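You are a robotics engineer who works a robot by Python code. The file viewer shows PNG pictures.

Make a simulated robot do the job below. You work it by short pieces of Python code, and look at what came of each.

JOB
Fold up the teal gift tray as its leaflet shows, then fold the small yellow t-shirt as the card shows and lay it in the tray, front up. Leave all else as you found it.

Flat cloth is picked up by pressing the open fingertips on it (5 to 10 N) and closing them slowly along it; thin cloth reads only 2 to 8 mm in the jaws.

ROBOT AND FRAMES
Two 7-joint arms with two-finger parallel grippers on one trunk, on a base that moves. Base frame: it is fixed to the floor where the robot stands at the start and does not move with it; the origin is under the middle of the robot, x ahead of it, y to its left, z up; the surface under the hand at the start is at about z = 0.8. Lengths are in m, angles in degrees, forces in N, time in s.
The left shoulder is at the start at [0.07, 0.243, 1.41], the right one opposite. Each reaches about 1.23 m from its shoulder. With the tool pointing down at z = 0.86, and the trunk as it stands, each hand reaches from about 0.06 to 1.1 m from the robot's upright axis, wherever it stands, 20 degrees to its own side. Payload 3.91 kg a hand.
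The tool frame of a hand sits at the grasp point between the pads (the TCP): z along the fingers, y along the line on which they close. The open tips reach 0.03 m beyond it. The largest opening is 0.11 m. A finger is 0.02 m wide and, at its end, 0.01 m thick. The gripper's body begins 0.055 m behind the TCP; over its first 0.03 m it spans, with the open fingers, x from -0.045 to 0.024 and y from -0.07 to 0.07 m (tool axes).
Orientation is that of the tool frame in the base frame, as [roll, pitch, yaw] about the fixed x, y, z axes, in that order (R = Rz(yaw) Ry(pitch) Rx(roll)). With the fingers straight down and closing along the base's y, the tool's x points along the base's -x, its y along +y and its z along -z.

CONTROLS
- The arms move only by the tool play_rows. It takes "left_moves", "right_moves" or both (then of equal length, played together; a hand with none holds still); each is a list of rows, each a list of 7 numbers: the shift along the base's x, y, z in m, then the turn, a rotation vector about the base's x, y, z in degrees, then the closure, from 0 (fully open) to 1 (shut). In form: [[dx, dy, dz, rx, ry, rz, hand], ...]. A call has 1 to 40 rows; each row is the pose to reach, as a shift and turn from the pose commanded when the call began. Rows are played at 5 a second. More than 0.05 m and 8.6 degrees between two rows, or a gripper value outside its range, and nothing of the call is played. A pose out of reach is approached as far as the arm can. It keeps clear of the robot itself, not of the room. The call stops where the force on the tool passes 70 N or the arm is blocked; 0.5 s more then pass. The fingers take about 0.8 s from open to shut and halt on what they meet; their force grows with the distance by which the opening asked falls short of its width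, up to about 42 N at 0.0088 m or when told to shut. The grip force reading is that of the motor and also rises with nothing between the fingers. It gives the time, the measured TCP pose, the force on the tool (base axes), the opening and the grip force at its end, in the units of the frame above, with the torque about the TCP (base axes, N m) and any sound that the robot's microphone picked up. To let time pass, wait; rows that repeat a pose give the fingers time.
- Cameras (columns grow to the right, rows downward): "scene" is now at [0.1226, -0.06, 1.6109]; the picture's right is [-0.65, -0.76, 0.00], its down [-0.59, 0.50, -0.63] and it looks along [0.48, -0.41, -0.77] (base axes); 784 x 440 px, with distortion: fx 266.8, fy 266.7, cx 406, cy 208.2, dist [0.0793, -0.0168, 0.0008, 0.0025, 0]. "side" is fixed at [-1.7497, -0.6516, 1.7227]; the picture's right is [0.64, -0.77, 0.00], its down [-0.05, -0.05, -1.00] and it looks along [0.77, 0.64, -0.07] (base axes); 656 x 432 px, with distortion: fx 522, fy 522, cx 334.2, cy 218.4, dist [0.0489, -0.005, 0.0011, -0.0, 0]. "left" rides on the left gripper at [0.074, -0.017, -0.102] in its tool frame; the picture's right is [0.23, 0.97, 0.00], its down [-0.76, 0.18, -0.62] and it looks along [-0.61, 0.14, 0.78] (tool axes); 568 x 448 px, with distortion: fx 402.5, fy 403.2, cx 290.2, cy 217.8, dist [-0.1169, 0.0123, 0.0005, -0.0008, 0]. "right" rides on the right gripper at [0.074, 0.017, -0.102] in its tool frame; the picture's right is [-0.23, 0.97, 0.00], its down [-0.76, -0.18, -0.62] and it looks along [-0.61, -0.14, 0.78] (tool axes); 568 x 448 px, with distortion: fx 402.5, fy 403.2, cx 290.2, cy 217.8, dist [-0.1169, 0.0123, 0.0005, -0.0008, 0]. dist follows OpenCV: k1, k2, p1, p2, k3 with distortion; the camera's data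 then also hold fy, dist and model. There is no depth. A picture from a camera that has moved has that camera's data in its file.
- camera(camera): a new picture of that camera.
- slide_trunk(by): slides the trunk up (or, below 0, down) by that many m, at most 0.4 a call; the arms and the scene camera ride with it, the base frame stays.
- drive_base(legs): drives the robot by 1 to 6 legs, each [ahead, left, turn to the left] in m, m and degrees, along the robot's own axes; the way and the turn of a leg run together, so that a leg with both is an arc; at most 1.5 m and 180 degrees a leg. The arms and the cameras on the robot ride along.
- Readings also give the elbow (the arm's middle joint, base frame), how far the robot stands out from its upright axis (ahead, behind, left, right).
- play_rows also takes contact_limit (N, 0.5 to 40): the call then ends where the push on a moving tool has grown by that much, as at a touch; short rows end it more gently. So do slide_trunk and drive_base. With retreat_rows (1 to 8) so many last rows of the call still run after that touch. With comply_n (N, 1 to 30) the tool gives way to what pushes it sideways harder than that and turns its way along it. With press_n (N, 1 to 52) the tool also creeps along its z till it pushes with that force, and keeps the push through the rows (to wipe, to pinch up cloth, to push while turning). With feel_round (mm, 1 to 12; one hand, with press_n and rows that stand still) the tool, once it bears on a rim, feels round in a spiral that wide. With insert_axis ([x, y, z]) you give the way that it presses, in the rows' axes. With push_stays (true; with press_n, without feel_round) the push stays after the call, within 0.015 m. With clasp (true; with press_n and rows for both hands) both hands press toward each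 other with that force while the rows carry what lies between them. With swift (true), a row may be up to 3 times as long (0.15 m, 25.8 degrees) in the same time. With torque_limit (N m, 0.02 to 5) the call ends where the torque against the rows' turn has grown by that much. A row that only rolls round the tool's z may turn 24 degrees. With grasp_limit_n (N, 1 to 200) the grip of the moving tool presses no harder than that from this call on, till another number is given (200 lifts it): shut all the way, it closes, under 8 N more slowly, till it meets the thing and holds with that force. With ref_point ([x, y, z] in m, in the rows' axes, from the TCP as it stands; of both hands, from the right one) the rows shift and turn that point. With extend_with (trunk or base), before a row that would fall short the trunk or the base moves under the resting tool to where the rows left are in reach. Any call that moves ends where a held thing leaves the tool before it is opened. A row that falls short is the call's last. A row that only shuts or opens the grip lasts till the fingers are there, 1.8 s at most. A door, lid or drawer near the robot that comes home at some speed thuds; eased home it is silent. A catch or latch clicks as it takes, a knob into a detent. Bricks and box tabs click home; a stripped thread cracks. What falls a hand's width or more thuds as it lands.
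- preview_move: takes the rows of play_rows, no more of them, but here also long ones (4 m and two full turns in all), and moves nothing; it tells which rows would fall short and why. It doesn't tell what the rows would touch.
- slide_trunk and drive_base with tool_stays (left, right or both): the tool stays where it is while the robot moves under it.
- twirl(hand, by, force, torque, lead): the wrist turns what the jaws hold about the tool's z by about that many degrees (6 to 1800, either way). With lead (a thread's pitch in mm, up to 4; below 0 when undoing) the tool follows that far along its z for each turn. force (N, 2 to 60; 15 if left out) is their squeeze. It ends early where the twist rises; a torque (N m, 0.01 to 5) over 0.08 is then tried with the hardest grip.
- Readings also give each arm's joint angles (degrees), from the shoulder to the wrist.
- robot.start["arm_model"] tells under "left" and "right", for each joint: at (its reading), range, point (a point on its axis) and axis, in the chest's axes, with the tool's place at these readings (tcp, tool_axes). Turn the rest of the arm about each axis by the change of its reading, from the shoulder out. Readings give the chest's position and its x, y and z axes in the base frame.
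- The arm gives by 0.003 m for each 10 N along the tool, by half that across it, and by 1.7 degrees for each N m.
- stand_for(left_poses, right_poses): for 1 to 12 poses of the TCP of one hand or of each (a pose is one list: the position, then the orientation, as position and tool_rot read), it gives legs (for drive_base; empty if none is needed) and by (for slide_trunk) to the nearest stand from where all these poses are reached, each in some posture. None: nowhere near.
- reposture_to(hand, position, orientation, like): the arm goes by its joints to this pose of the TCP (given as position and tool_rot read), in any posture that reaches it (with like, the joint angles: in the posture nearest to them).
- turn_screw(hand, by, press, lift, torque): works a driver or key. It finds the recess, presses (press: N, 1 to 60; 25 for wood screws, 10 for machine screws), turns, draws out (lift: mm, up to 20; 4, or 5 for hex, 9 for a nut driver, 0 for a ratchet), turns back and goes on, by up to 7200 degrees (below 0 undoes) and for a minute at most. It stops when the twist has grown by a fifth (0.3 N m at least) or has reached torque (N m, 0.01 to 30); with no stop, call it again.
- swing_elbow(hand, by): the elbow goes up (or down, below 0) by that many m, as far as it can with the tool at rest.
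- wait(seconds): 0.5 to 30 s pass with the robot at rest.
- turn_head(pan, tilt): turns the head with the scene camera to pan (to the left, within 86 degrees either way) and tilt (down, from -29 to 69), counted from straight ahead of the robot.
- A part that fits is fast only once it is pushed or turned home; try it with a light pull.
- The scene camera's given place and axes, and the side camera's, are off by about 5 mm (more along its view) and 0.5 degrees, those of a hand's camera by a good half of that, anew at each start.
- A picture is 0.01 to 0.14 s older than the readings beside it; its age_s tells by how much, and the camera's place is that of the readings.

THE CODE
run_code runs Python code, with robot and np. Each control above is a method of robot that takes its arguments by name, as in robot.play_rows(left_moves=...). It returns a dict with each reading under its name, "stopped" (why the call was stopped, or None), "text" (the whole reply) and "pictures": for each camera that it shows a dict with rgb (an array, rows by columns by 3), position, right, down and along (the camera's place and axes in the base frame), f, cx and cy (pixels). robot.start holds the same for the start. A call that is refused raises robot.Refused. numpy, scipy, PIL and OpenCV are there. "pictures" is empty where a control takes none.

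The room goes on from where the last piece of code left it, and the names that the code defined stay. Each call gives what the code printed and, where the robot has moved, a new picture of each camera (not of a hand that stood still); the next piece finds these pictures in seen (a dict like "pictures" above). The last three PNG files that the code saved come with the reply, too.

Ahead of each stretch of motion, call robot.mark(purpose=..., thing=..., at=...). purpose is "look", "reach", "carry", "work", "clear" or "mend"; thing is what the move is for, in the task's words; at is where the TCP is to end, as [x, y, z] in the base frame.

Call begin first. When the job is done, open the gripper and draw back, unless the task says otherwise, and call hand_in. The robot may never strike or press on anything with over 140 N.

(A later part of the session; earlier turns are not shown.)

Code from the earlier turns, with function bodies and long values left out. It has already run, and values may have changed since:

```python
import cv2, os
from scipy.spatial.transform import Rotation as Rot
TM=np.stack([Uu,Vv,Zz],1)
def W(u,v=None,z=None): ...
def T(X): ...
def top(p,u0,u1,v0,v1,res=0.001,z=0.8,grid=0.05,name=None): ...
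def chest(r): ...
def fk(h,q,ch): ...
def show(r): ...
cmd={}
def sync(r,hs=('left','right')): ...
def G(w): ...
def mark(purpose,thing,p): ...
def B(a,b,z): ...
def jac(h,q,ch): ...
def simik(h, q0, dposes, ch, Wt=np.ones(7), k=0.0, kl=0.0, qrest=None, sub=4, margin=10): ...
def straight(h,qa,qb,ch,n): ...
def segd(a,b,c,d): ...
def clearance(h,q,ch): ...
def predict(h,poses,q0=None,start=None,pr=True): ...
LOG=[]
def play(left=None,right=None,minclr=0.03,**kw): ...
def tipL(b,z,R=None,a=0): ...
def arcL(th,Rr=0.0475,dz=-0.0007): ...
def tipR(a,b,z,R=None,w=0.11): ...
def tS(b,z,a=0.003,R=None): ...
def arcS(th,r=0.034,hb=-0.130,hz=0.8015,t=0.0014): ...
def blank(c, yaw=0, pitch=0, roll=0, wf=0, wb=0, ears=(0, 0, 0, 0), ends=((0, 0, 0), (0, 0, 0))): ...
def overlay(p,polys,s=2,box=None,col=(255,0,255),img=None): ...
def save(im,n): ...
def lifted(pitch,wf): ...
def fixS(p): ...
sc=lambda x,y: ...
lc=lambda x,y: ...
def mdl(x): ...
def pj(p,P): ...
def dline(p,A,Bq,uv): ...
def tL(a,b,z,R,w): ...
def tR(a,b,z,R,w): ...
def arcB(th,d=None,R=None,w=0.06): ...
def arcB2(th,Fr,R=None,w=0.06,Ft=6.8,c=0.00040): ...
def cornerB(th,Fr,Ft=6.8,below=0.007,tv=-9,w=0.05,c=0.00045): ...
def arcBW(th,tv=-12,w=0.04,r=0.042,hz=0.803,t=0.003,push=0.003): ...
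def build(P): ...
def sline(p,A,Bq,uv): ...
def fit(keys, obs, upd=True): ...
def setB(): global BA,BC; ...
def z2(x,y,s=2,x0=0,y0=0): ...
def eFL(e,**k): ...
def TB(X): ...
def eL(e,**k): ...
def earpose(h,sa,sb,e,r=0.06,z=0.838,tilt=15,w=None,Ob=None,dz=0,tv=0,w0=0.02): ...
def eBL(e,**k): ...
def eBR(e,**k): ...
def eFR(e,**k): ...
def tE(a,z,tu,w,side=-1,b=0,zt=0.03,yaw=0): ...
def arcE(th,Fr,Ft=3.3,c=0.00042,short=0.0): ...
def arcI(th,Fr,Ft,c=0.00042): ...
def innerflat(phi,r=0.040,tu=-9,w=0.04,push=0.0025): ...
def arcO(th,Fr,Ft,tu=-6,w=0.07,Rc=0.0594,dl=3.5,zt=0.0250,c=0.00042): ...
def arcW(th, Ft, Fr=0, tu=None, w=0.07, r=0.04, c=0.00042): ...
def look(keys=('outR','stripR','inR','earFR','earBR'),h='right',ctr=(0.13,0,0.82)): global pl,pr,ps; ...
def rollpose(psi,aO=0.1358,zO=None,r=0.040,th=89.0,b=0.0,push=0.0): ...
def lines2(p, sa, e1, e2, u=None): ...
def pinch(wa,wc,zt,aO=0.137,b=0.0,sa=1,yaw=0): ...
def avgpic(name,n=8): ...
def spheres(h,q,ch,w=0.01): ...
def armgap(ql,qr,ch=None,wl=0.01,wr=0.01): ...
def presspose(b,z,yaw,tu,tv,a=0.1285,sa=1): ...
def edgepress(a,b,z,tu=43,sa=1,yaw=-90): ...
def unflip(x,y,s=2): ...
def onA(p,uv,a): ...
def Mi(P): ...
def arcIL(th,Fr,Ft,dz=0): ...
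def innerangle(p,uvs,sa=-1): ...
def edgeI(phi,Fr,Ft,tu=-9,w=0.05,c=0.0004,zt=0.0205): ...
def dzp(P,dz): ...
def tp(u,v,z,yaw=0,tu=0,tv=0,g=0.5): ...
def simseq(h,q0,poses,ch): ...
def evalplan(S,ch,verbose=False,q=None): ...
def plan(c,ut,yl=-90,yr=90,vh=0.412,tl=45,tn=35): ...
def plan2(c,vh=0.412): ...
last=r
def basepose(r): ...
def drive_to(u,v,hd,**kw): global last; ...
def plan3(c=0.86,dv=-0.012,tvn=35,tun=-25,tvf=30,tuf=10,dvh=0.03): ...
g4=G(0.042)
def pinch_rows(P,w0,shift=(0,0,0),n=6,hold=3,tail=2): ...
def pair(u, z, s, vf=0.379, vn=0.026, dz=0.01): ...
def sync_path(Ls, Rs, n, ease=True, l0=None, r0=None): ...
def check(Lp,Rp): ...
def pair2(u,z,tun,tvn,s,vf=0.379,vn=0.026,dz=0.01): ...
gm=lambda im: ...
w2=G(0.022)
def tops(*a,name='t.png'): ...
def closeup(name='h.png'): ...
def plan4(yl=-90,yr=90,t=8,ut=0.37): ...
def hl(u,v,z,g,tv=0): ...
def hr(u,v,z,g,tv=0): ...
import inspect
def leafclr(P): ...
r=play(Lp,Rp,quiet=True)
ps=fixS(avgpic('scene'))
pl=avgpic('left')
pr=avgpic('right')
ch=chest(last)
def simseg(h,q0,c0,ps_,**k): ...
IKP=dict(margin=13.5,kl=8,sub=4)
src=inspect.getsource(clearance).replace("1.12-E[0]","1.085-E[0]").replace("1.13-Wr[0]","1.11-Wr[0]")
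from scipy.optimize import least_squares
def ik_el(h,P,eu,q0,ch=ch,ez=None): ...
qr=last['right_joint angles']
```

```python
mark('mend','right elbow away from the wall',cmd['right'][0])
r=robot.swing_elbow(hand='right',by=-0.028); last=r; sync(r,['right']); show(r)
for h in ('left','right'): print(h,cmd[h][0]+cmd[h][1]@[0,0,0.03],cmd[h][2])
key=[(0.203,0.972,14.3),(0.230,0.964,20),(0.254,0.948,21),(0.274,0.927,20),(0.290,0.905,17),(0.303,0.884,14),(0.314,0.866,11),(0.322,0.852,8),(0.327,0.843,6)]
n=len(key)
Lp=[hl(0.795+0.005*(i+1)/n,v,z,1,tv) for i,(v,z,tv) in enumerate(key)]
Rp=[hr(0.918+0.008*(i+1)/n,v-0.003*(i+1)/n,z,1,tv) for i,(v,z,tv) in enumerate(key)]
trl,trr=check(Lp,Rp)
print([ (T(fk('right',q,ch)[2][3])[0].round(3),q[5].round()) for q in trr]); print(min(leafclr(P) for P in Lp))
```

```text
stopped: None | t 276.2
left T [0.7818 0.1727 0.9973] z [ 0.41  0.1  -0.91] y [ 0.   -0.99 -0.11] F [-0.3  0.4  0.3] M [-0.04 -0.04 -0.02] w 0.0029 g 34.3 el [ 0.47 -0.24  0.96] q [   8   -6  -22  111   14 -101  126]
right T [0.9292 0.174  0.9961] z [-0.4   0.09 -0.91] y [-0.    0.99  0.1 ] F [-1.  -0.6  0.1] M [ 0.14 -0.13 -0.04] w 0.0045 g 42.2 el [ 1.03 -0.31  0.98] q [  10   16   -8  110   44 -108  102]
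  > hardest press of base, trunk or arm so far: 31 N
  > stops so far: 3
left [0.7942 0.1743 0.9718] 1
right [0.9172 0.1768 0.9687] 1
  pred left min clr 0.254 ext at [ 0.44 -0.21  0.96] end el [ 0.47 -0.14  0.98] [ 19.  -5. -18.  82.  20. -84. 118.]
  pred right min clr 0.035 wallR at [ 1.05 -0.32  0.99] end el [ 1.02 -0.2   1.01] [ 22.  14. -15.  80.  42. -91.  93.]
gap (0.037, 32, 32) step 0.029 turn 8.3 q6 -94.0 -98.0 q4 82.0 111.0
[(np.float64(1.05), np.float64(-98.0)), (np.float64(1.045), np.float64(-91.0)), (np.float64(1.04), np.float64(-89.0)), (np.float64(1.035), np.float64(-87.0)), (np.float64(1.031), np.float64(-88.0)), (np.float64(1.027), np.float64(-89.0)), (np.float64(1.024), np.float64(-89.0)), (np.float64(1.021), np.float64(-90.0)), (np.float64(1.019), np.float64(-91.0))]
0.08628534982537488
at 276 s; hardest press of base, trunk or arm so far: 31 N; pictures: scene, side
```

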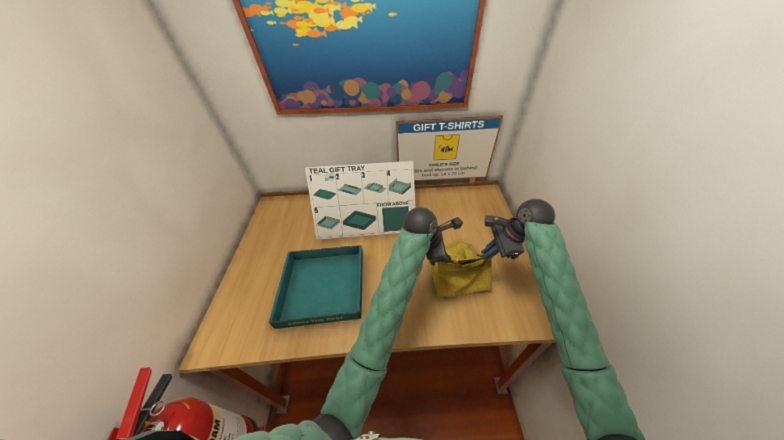

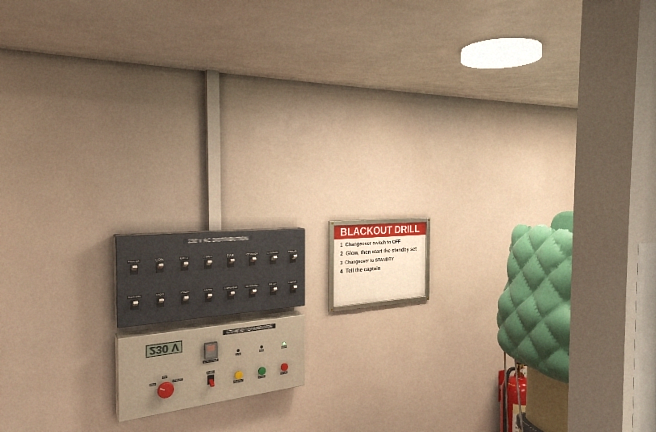

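```python
mark('work','small yellow t-shirt: fold the hem up to the collar',Lp[-1][0])
r=play(Lp,Rp,quiet=True); show(r)
def look3(u0=0.72,u1=1.0,v0=0.12,v1=0.44,z=0.808,su=(0.6,1.1,-0.03,0.5)):
    global ps,pl,pr
    ps=fixS(avgpic('scene')); pl=avgpic('left'); pr=avgpic('right')
    top(dict(ps,rgb=gm(ps['rgb'])),*su,0.0007,z,0.05,'s.png')
    pl2=dict(pl,rgb=gm(pl['rgb'])); pr2=dict(pr,rgb=gm(pr['rgb']))
    tops((pl2,u0,u1,v0,v1,0.0005,z,0.02),(pr2,u0,u1,v0,v1,0.0005,z,0.02))
look3()
```

```text
stopped: None | t 279.2
left T [0.7869 0.3266 0.8674] z [ 0.41  0.09 -0.91] y [ 0.   -0.99 -0.1 ] F [-0.5 -0.2  0.6] M [ 0.04 -0.06  0.01] w 0.0029 g 34.2 el [ 0.48 -0.14  0.98] q [ 18  -5 -17  82  19 -85 117]
right T [0.9372 0.3214 0.8708] z [-0.41  0.09 -0.91] y [-0.    0.99  0.1 ] F [-0.9 -0.4  0. ] M [ 0.1  -0.09 -0.02] w 0.0045 g 42.3 el [ 1.02 -0.2   1.01] q [ 22  14 -14  81  42 -92  93]
  > left joints allow a turn about the tool's z of: [330.0, -10.0]
  > right joints allow a turn about the tool's z of: [100.0, -280.0]
  > hardest press of base, trunk or arm so far: 31 N
  > stops so far: 3
at 280 s; hardest press of base, trunk or arm so far: 31 N; pictures: scene, right, left, side, s.png, t.png
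```

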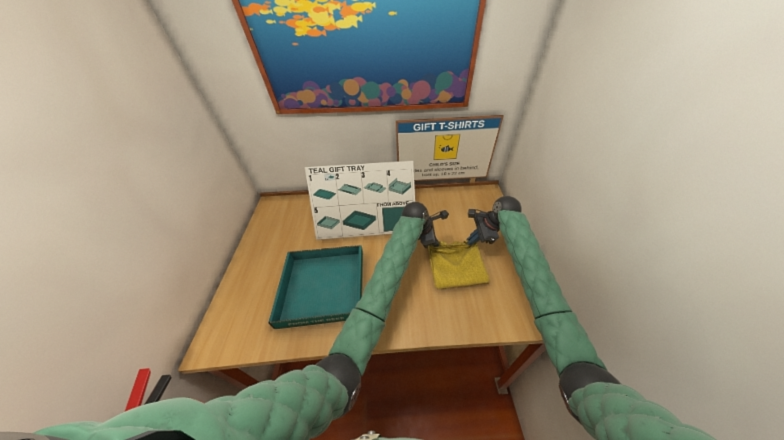

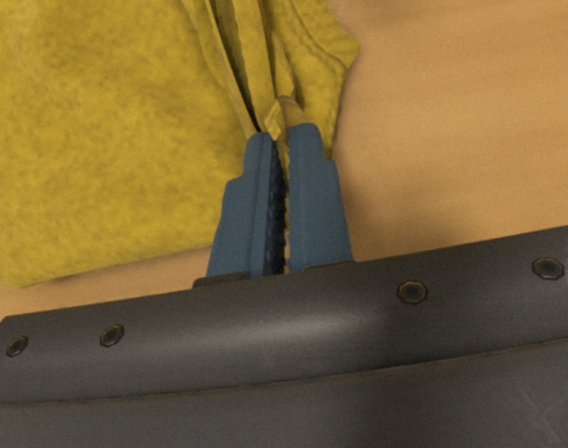

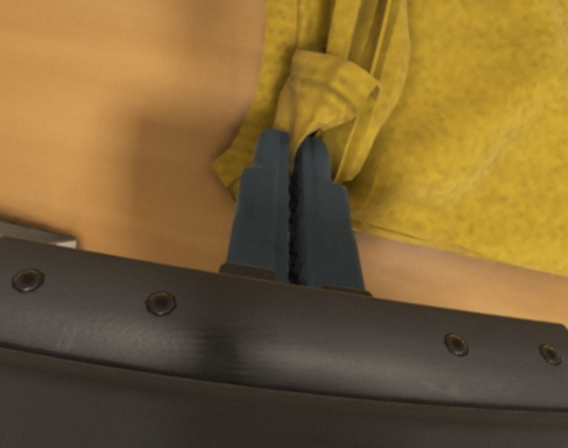

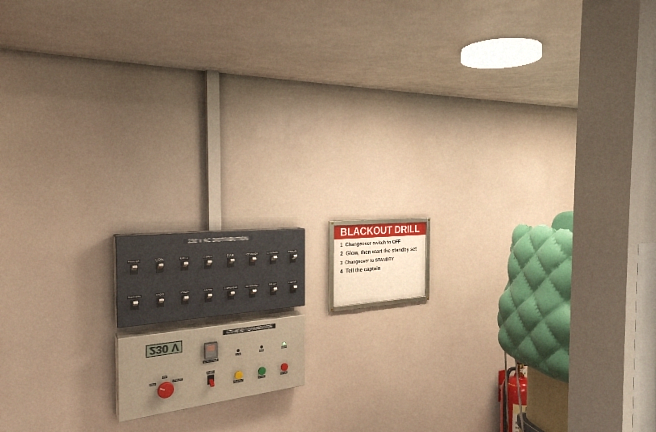

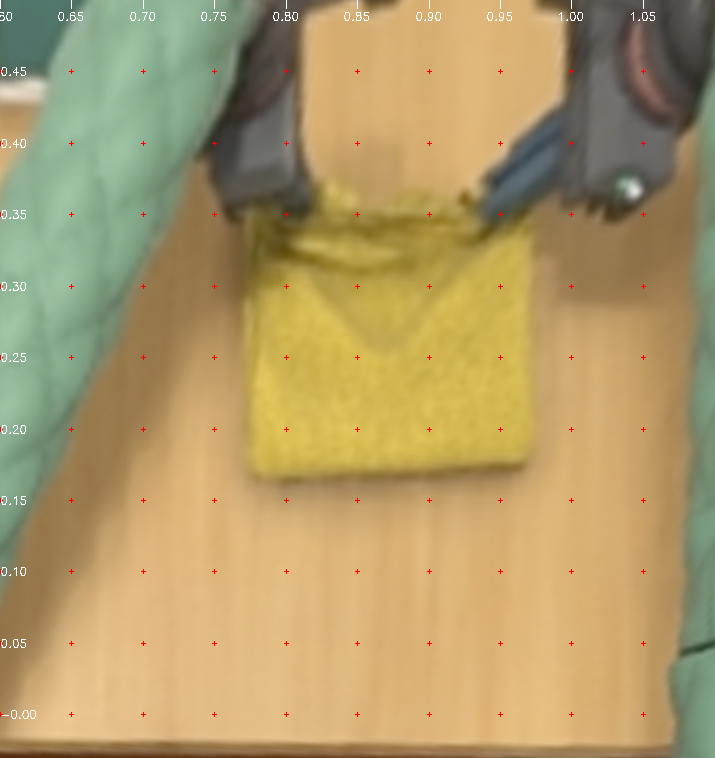

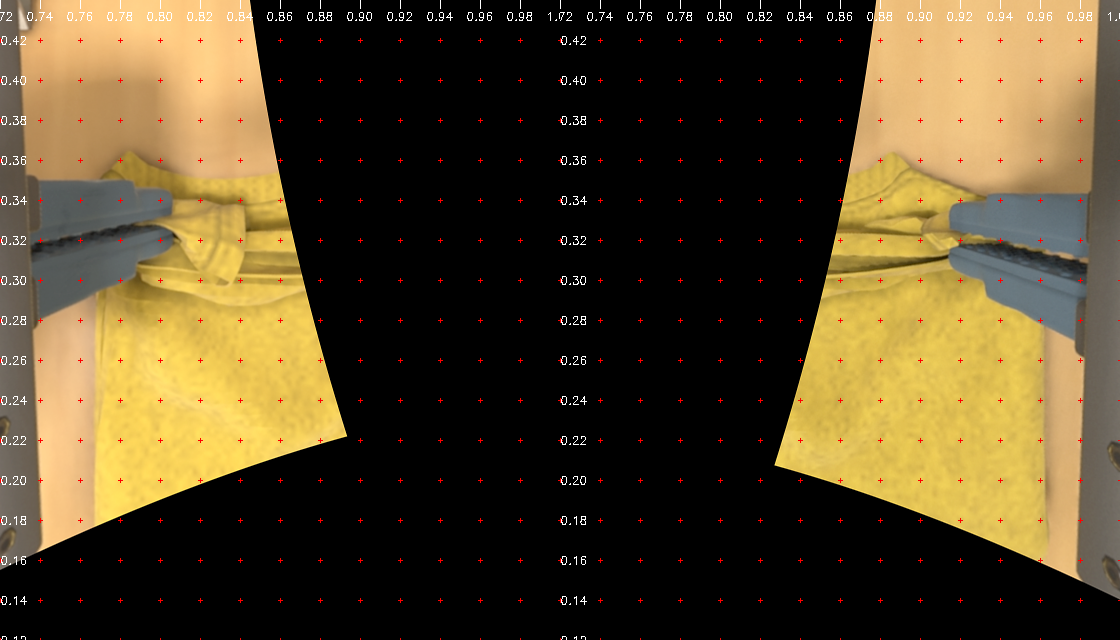

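```python
kw_=[(0.292,0.890,14),(0.225,0.935,21),(0.160,0.957,24),(0.138,0.955,24),(0.160,0.945,23),(0.210,0.912,19),(0.256,0.872,12),(0.290,0.838,6)]
Lw=[hl(0.800,v,z,1,tv) for v,z,tv in kw_]
Rw=[hr(0.926-0.012*min(1,(i+1)/4),v-0.003-0.009*min(1,max(0,i-2)/4),z,1,tv) for i,(v,z,tv) in enumerate(kw_)]
L1,R1=sync_path(Lw[:4],Rw[:4],11)
L2,R2=sync_path(Lw[4:],Rw[4:],11,l0=L1[-1],r0=R1[-1])
Lp,Rp=L1+L2,R1+R2
trl,trr=check(Lp,Rp)
print([ (float(T(fk('right',q,ch)[2][3])[0].round(3)),int(q[5])) for q in trr])
```

```text
pred left min clr 0.256 ext at [ 0.44 -0.25  0.95] end el [ 0.47 -0.17  0.97] [ 15.  -5. -18.  87.  18. -85. 119.]
  pred right min clr 0.046 wallR at [ 1.04 -0.41  0.97] end el [ 1.01 -0.25  0.99] [ 17.  15. -14.  88.  41. -92.  95.]
gap (0.027, 32, 32) step 0.034 turn 3.1 q6 -85.0 -92.0 q4 85.0 121.0
[(1.016, -91), (1.019, -91), (1.022, -90), (1.026, -90), (1.03, -89), (1.034, -88), (1.037, -88), (1.039, -88), (1.04, -87), (1.04, -87), (1.039, -87), (1.039, -87), (1.038, -87), (1.036, -88), (1.034, -88), (1.031, -88), (1.028, -89), (1.025, -90), (1.021, -91), (1.018, -91), (1.016, -92), (1.015, -92)]
at 280 s; hardest press of base, trunk or arm so far: 31 N; pictures: none, as the robot has not moved
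```

```python
mark('mend','small yellow t-shirt: set the half fold to 22 cm',Lp[-1][0])
r=play(Lp,Rp,quiet=True); show(r)
look3()
```

```text
stopped: None | t 285.5
left T [0.7869 0.2893 0.8631] z [ 0.41  0.09 -0.91] y [-0.  -1.  -0.1] F [-0.8  0.   0.4] M [ 0.01 -0.09 -0.03] w 0.0029 g 34.1 el [ 0.47 -0.17  0.97] q [ 15  -5 -18  87  18 -85 119]
right T [0.9247 0.2742 0.8665] z [-0.4   0.09 -0.91] y [-0.    0.99  0.1 ] F [-0.5  0.   0.2] M [ 0.06 -0.1   0.01] w 0.0045 g 41.7 el [ 1.02 -0.25  0.99] q [ 17  15 -14  88  41 -93  95]
  > left joints allow a turn about the tool's z of: [360.0, -10.0]
  > right joints allow a turn about the tool's z of: [100.0, -280.0]
  > hardest press of base, trunk or arm so far: 31 N
  > stops so far: 3
at 286 s; hardest press of base, trunk or arm so far: 31 N; pictures: scene, right, left, side, s.png, t.png
```

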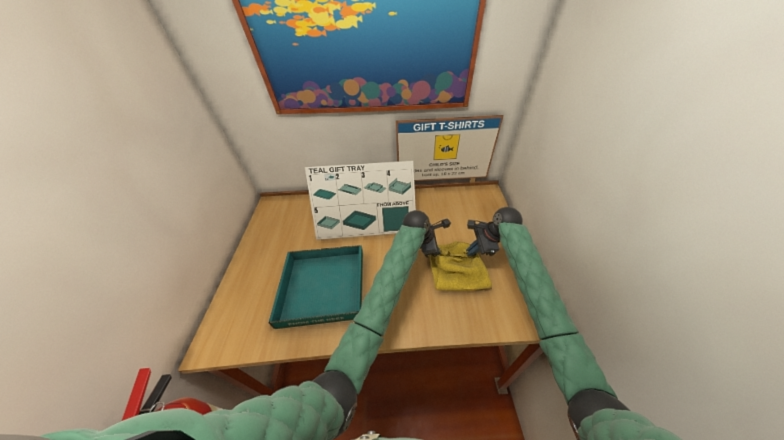

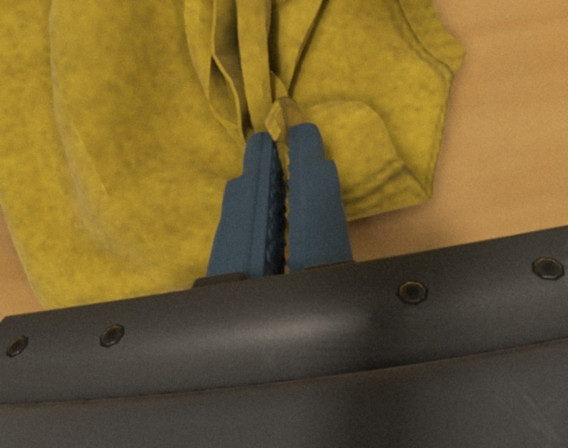

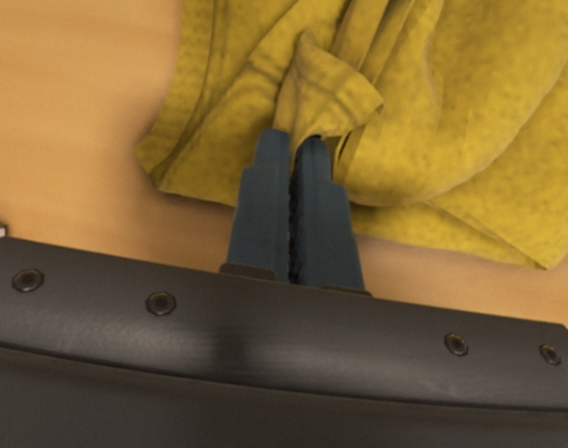

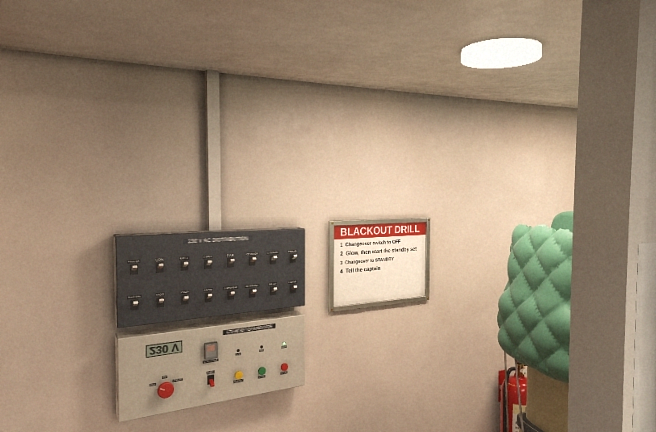

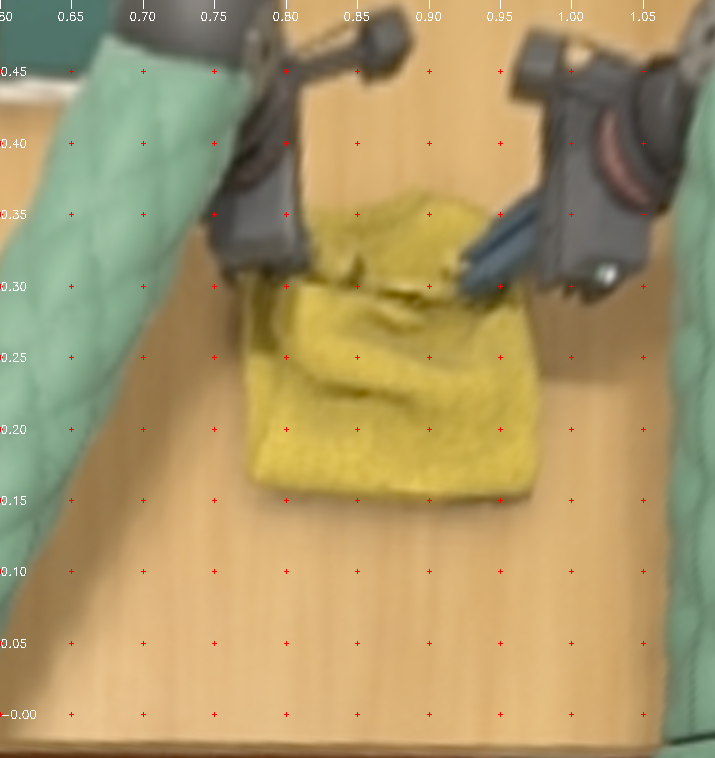

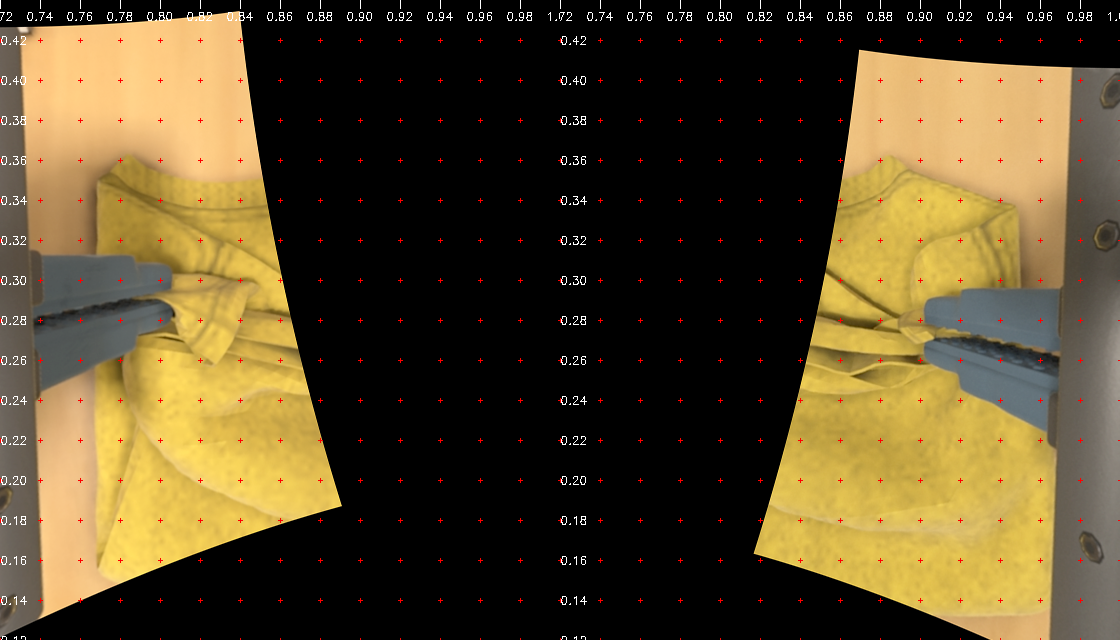

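```python
key=[(0.006,0.835,1),(0.013,0.831,1),(0.018,0.828,1),(0.020,0.827,G(0.012)),(0.025,0.826,w2),(0.031,0.826,w2),(0.040,0.826,w2),(0.050,0.826,w2),(0.059,0.828,w2),(0.066,0.836,w2),(0.068,0.852,w2),(0.060,0.872,G(0.028))]
Lp=[hl(0.800-min(0.004,dv*0.2),0.290+dv,z,g,5) for dv,z,g in key]
Rp=[hr(0.914+min(0.002,dv*0.1),0.278+dv-min(0.002,dv*0.1),z,g,5) for dv,z,g in key]
L2,R2=sync_path([hl(0.797,0.30,0.895,G(0.036),12),hl(0.797,0.215,0.90,g4,16)],[hr(0.925,0.295,0.895,G(0.036),12),hr(0.932,0.21,0.90,g4,16)],7,l0=Lp[-1],r0=Rp[-1])
trl,trr=check(Lp+L2,Rp+R2); print(min(leafclr(P) for P in Lp+L2))
mark('clear','small yellow t-shirt: let go of the hem',L2[-1][0])
r=play(Lp+L2,Rp+R2,quiet=True); show(r)
look3(v0=0.08,v1=0.40)
```

```text
pred left min clr 0.253 ext at [ 0.44 -0.24  0.95] end el [ 0.44 -0.24  0.95] [  6.  -3. -23. 104.  12. -85. 121.]
  pred right min clr 0.047 wallR at [ 1.04 -0.34  0.98] end el [ 1.04 -0.34  0.98] [  7.  18.  -9. 105.  43. -90.  95.]
gap (0.03, 32, 32) step 0.030 turn 3.4 q6 -88.0 -95.0 q4 77.0 105.0
0.05585551290201076
stopped: None | t 291.3
left T [0.7838 0.2093 0.9244] z [ 0.41  0.25 -0.88] y [ 0.   -0.96 -0.27] F [-0.8  0.   0.5] M [-0.03 -0.06 -0.02] w 0.0429 g 0.1 el [ 0.44 -0.24  0.95] q [  6  -3 -24 104  12 -85 122]
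right T [0.9433 0.2015 0.9279] z [-0.41  0.25 -0.88] y [0.   0.96 0.27] F [-0.5  0.   0.1] M [ 0.03 -0.1   0.  ] w 0.0403 g 0.0 el [ 1.04 -0.34  0.98] q [  8  18  -9 105  43 -90  95]
  > left joints allow a turn about the tool's z of: [360.0, -10.0]
  > right joints allow a turn about the tool's z of: [100.0, -290.0]
  > hardest press of base, trunk or arm so far: 31 N
  > stops so far: 3
at 291 s; hardest press of base, trunk or arm so far: 31 N; pictures: scene, right, left, side, s.png, t.png
```

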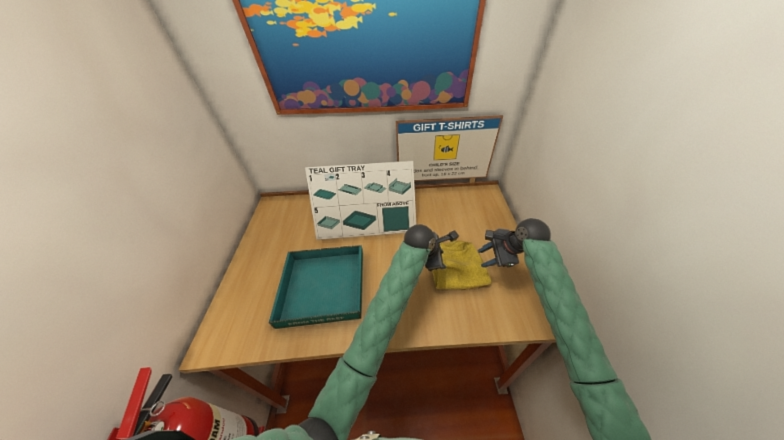

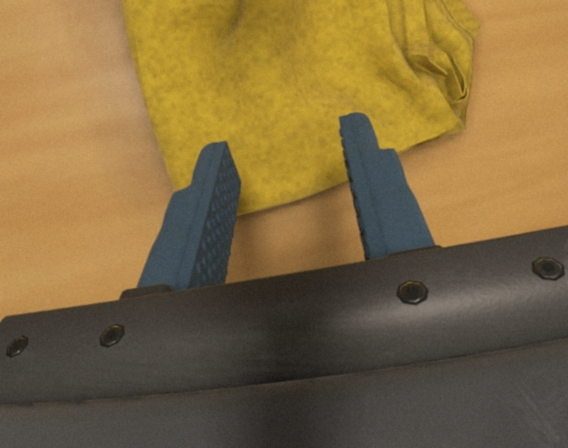

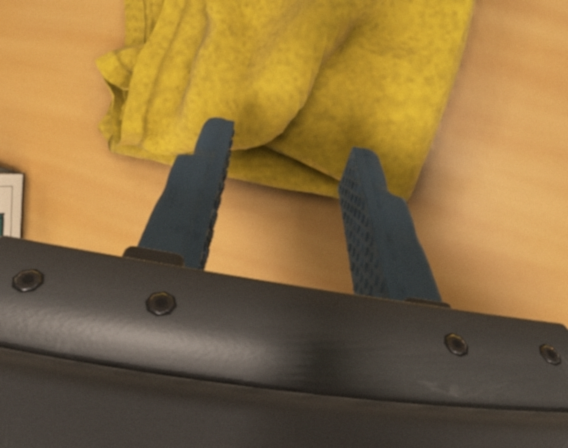

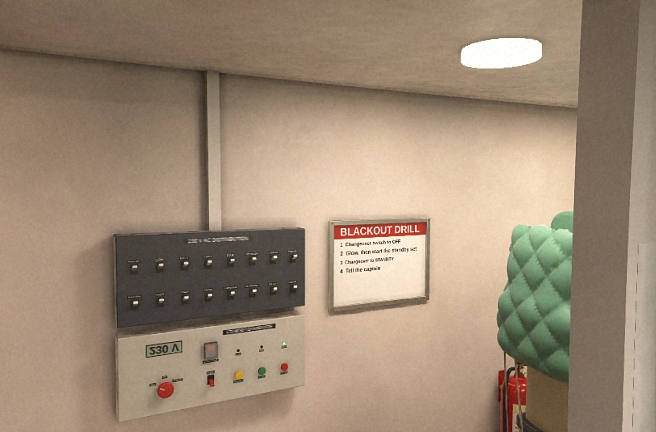

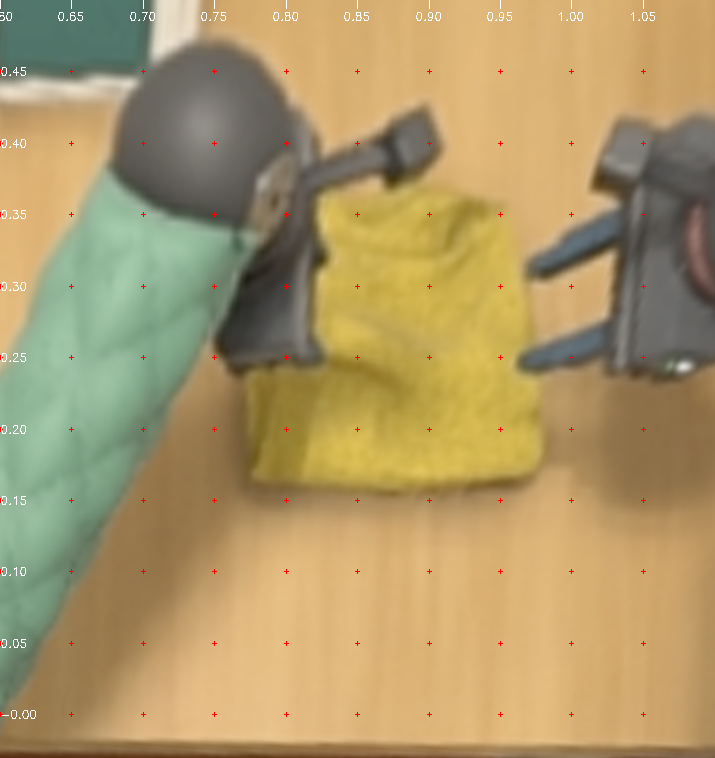

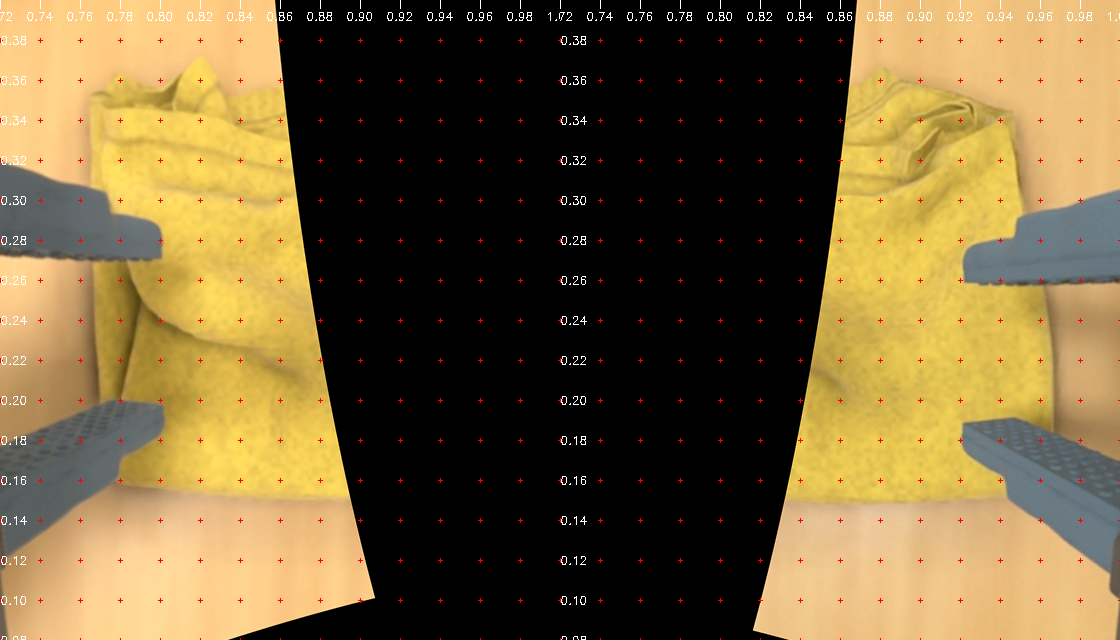

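```python
g36=G(0.036)
SP=0.145
def pair(uc,v,z,tv,g=1,sp=SP,dv=0): return hl(uc-sp/2,v+dv/2,z,g,tv),hr(uc+sp/2,v-dv/2,z,g,tv)
def seq(keys,n,l0=None,r0=None):
    P=[pair(*k) for k in keys]; return sync_path([p[0] for p in P],[p[1] for p in P],n,l0=l0,r0=r0)
UC=0.8675
La,Ra=seq([(UC,0.172,0.86,10,g36,SP,0.007),(UC,0.1685,0.814,4,g36,SP,0.007)],8)
Lb,Rb=seq([(UC,0.185,0.87,12),(UC-0.005,0.21,0.96,22),(UC-0.03,0.20,1.045,30),(0.72,0.11,1.05,30),(0.56,0.05,1.045,28),(0.372,0.045,1.04,28)],30,La[-1],Ra[-1])
Lc,Rc=seq([(0.37,0.10,1.005,24),(0.37,0.15,0.955,18),(0.37,0.20,0.905,10),(0.37,0.25,0.855,3),(0.37,0.315,0.828,-3)],18,Lb[-1],Rb[-1])
Lp,Rp=La+Lb+Lc,Ra+Rb+Rc
trl,trr=check(Lp,Rp)
for i in range(0,len(Lp),3):
    print(i,(Lp[i][0]+Lp[i][1]@[0,0,0.03]).round(2),'L',T(fk('left',trl[i],ch)[2][3]).round(2),trl[i].round().astype(int),'R',T(fk('right',trr[i],ch)[2][3]).round(2),trr[i].round().astype(int))
print(min(leafclr(P) for P in Lp+Rp))
```

```text
  pred left min clr -0.031 lever at [ 0.12 -0.2   1.02] end el [ 0.13 -0.17  1.03] [  9.  31.  -3.  86.  55. -92. 103.]
  pred right min clr 0.039 wallR at [ 1.05 -0.34  0.98] end el [ 0.78 -0.11  1.04] [ 30. -10. -41.  65.  34. -83. 122.]
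gap (0.051, 32, 32) step 0.045 turn 3.4 q6 -92.0 -94.0 q4 86.0 137.0
0 [0.8  0.21 0.9 ] L [ 0.44 -0.25  0.95] [  6  -3 -24 104  12 -85 122] R [ 1.04 -0.34  0.98] [  7  19  -9 105  43 -91  95]
3 [0.8  0.18 0.86] L [ 0.43 -0.27  0.95] [  3  -3 -24 104  13 -86 123] R [ 1.04 -0.37  0.98] [  4  20  -9 104  44 -92  95]
6 [0.8  0.17 0.82] L [ 0.44 -0.27  0.95] [  4  -4 -22  98  16 -86 122] R [ 1.04 -0.36  0.98] [  5  19 -11  99  44 -93  95]
9 [0.8  0.18 0.84] L [ 0.44 -0.27  0.95] [  4  -3 -23 100  15 -86 122] R [ 1.04 -0.36  0.98] [  6  19 -10 100  44 -93  95]
12 [0.79 0.19 0.88] L [ 0.43 -0.27  0.95] [  4  -3 -24 104  13 -85 122] R [ 1.04 -0.35  0.98] [  6  19  -9 104  44 -91  95]
15 [0.79 0.21 0.94] L [ 0.43 -0.25  0.95] [  6  -2 -25 109  10 -86 122] R [ 1.05 -0.34  0.98] [  7  19  -8 109  44 -90  95]
18 [0.77 0.2  1.04] L [ 0.42 -0.24  0.95] [  7  -1 -26 120   7 -90 122] R [ 1.04 -0.34  0.98] [  8  19  -7 119  43 -91  98]
21 [0.7  0.14 1.05] L [ 0.36 -0.29  0.94] [  0   4 -23 131   9 -91 121] R [ 1.01 -0.38  0.96] [  3  16 -11 129  37 -92 103]
24 [0.59 0.08 1.05] L [ 0.27 -0.37  0.95] [-10  12 -15 141  16 -90 119] R [ 0.95 -0.42  0.95] [ -2  12 -21 136  26 -93 109]
27 [0.49 0.05 1.05] L [ 0.19 -0.44  0.99] [-19  19  -3 145  28 -87 116] R [ 0.89 -0.42  0.94] [ -4   6 -32 136  14 -94 113]
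30 [0.41 0.05 1.04] L [ 0.13 -0.47  1.02] [-26  24   9 145  39 -83 112] R [ 0.84 -0.41  0.94] [ -4   0 -40 132   6 -94 116]
33 [0.35 0.05 1.04] L [ 0.1  -0.5   1.05] [-30  26  17 143  47 -80 107] R [ 0.8  -0.41  0.94] [ -3  -3 -45 129   1 -93 118]
36 [0.31 0.05 1.04] L [ 0.09 -0.51  1.06] [-33  27  23 142  53 -78 104] R [ 0.77 -0.4   0.95] [ -3  -6 -48 126  -2 -92 120]
39 [0.3  0.06 1.03] L [ 0.08 -0.49  1.06] [-31  28  23 139  54 -79 104] R [ 0.76 -0.39  0.95] [ -2  -8 -48 123  -2 -92 120]
42 [0.3 0.1 1. ] L [ 0.07 -0.45  1.05] [-25  30  19 133  54 -80 104] R [ 0.76 -0.36  0.95] [  1  -9 -44 117   2 -91 119]
45 [0.3  0.16 0.95] L [ 0.08 -0.38  1.03] [-17  32  12 122  54 -83 105] R [ 0.76 -0.31  0.96] [  6 -10 -40 106   8 -90 119]
48 [0.3  0.22 0.89] L [ 0.09 -0.3   1.02] [ -7  32   5 108  55 -87 105] R [ 0.77 -0.24  0.98] [ 14 -10 -38  91  18 -89 121]
51 [0.3  0.27 0.84] L [ 0.11 -0.23  1.02] [  2  31   0  95  55 -90 104] R [ 0.78 -0.17  1.  ] [ 22 -10 -39  77  26 -86 122]
54 [0.3  0.31 0.83] L [ 0.13 -0.19  1.03] [  8  31  -3  88  55 -92 103] R [ 0.78 -0.12  1.03] [ 28 -10 -41  67  32 -84 122]
0.07632427128853593
at 291 s; hardest press of base, trunk or arm so far: 31 N; pictures: none, as the robot has not moved
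```

```python
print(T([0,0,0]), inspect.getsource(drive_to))
baseT=T([last['robot x, y, heading'][0],last['robot x, y, heading'][1],0]) if 'robot x, y, heading' in last else None
print(baseT,[k for k in last if 'robot' in k])
def simT(h,q0,P0,ps_,ch_):
    p0,R0,_=P0
    d=[(TM@(np.array(p)-p0),TM@R@R0.T@TM.T) for p,R,g in ps_]
    return simik(h,q0,d,ch_,**IKP)
def moved(ch_,P,du,dv,th):
    Z=Rot.from_euler('z',th,degrees=True).as_matrix(); b=np.array([baseT[0],baseT[1],0.]); t=np.array([du,dv,0])
    c,A=ch_; cT=Z@(T(c)-b)+b+t
    return (W(cT),TM@Z@TM.T@A),[(Z@(p-b)+b+t,Z@R,g) for p,R,g in P]
Lb,Rb=seq([(UC,0.185,0.87,12),(UC,0.205,0.96,22),(UC-0.01,0.20,1.05,30),(UC-0.02,0.17,1.10,34)],16,La[-1],Ra[-1])
t1l=simT('left',last['left_joint angles'],cmd['left'],La+Lb,ch); t1r=simT('right',last['right_joint angles'],cmd['right'],Ra+Rb,ch)
print('lift',t1l[-1].round(),t1r[-1].round(),min(clearance('right',q,ch)[0] for q in t1r))
for du,dv,th in ((0,0,20),(0,0,30),(0,0,40),(0,-0.06,20),(0,-0.06,30),(-0.08,-0.06,20),(-0.08,-0.06,30),(-0.15,-0.06,20),(-0.15,-0.06,10)):
    ch2,(Pl,Pr)=moved(ch,[Lb[-1],Rb[-1]],du,dv,th)
    L2,R2=seq([(0.372,0.045,1.04,28)],14,Pl,Pr)
    L3,R3=seq([(0.37,0.10,1.005,24),(0.37,0.15,0.955,18),(0.37,0.20,0.905,10),(0.37,0.25,0.855,3),(0.37,0.315,0.828,-3)],14,L2[-1],R2[-1])
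    a=simT('left',t1l[-1],Pl,L2+L3,ch2); b=simT('right',t1r[-1],Pr,R2+R3,ch2)
    cl=[clearance('left',q,ch2) for q in a]; i=np.argmin([c[0] for c in cl])
    print((du,dv,th),'hands',((Pl[0]+Pr[0])/2).round(2),'L clr %.3f %s'%cl[i][:2],'R %.3f'%min(clearance('right',q,ch2)[0] for q in b),'gap',min(armgap(x,y,ch2) for x,y in zip(a[::2],b[::2]))[0],'\n   L',a.min(0).round().astype(int),a.max(0).round().astype(int),'R',b.min(0).round().astype(int),b.max(0).round().astype(int))
```

```text
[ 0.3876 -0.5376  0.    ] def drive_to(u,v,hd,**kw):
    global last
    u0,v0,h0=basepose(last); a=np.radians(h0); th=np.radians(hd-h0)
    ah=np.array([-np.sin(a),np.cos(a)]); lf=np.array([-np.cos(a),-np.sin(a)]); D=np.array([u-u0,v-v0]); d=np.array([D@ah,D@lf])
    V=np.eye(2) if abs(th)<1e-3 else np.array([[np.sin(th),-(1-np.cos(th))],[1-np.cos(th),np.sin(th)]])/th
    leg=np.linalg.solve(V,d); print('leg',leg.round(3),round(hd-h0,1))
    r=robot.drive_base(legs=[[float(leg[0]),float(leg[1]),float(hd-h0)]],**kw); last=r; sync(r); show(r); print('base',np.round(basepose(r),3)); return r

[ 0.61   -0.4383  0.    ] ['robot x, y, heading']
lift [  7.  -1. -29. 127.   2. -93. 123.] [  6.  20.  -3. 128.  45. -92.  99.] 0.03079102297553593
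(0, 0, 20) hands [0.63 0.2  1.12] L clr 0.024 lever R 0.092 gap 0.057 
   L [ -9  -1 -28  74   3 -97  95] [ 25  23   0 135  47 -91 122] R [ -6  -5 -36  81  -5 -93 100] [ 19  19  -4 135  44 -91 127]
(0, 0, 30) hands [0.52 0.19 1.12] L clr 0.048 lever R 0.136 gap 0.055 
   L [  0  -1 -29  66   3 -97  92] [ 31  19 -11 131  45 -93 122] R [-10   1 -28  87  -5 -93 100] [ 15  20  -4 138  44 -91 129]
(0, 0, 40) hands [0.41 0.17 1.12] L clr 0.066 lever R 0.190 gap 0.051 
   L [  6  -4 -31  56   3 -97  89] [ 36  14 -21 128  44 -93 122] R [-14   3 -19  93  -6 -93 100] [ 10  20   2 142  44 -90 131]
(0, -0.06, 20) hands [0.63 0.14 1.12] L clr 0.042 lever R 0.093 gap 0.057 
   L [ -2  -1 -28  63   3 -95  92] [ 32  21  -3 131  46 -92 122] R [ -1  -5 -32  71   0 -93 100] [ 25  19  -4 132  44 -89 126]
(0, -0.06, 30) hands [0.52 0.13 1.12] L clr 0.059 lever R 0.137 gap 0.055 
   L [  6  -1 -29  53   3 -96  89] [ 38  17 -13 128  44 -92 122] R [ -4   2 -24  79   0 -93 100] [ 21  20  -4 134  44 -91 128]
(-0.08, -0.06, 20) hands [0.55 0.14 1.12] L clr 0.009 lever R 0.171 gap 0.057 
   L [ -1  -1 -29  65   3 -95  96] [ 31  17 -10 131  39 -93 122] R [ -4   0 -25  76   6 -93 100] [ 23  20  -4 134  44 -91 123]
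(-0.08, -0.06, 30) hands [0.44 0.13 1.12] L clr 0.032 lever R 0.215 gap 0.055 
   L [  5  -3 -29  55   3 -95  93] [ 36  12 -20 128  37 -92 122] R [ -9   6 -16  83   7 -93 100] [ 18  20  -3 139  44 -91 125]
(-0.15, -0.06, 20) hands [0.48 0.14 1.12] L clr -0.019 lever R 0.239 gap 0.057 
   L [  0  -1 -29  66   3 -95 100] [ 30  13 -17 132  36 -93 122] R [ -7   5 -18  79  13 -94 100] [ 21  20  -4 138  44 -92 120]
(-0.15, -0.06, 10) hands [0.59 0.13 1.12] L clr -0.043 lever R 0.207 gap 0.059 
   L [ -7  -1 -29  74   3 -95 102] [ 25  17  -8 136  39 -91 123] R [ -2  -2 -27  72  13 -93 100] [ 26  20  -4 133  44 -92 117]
at 291 s; hardest press of base, trunk or arm so far: 31 N; pictures: none, as the robot has not moved
```

```python
La,Ra=seq([(UC,0.174,0.86,9,g36,SP,0.006),(UC,0.1685,0.815,4,g36,SP,0.006)],8)
check(La,Ra)
mark('reach','small yellow t-shirt: fold edge',La[-1][0])
r=play(La,Ra,quiet=True); show(r)
look3(v0=0.08,v1=0.30); closeup()
```

```text
pred left min clr 0.252 ext at [ 0.44 -0.25  0.95] end el [ 0.44 -0.27  0.95] [  4.  -4. -22.  97.  17. -86. 122.]
  pred right min clr 0.042 wallR at [ 1.04 -0.36  0.98] end el [ 1.04 -0.35  0.98] [  6.  19. -11.  98.  44. -93.  95.]
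gap (0.051, 32, 32) step 0.017 turn 2.4 q6 -87.0 -93.0 q4 97.0 105.0
stopped: None | t 293.4
left T [0.7821 0.1715 0.8409] z [ 0.41  0.06 -0.91] y [ 0.   -1.   -0.07] F [-0.2 -0.3  0.6] M [-0.01 -0.04  0.01] w 0.037 g 0.0 el [ 0.44 -0.27  0.95] q [  4  -4 -22  98  16 -86 122]
right T [0.9508 0.1632 0.8435] z [-0.4   0.06 -0.91] y [-0.    1.    0.07] F [-0.3 -0.1  0.5] M [ 0.06 -0.07 -0.01] w 0.0374 g 0.1 el [ 1.04 -0.35  0.97] q [  6  19 -11  98  43 -93  95]
  > left joints allow a turn about the tool's z of: [360.0, -10.0]
  > right joints allow a turn about the tool's z of: [100.0, -290.0]
  > hardest press of base, trunk or arm so far: 31 N
  > stops so far: 3
at 293 s; hardest press of base, trunk or arm so far: 31 N; pictures: scene, right, left, side, s.png, t.png, h.png
```

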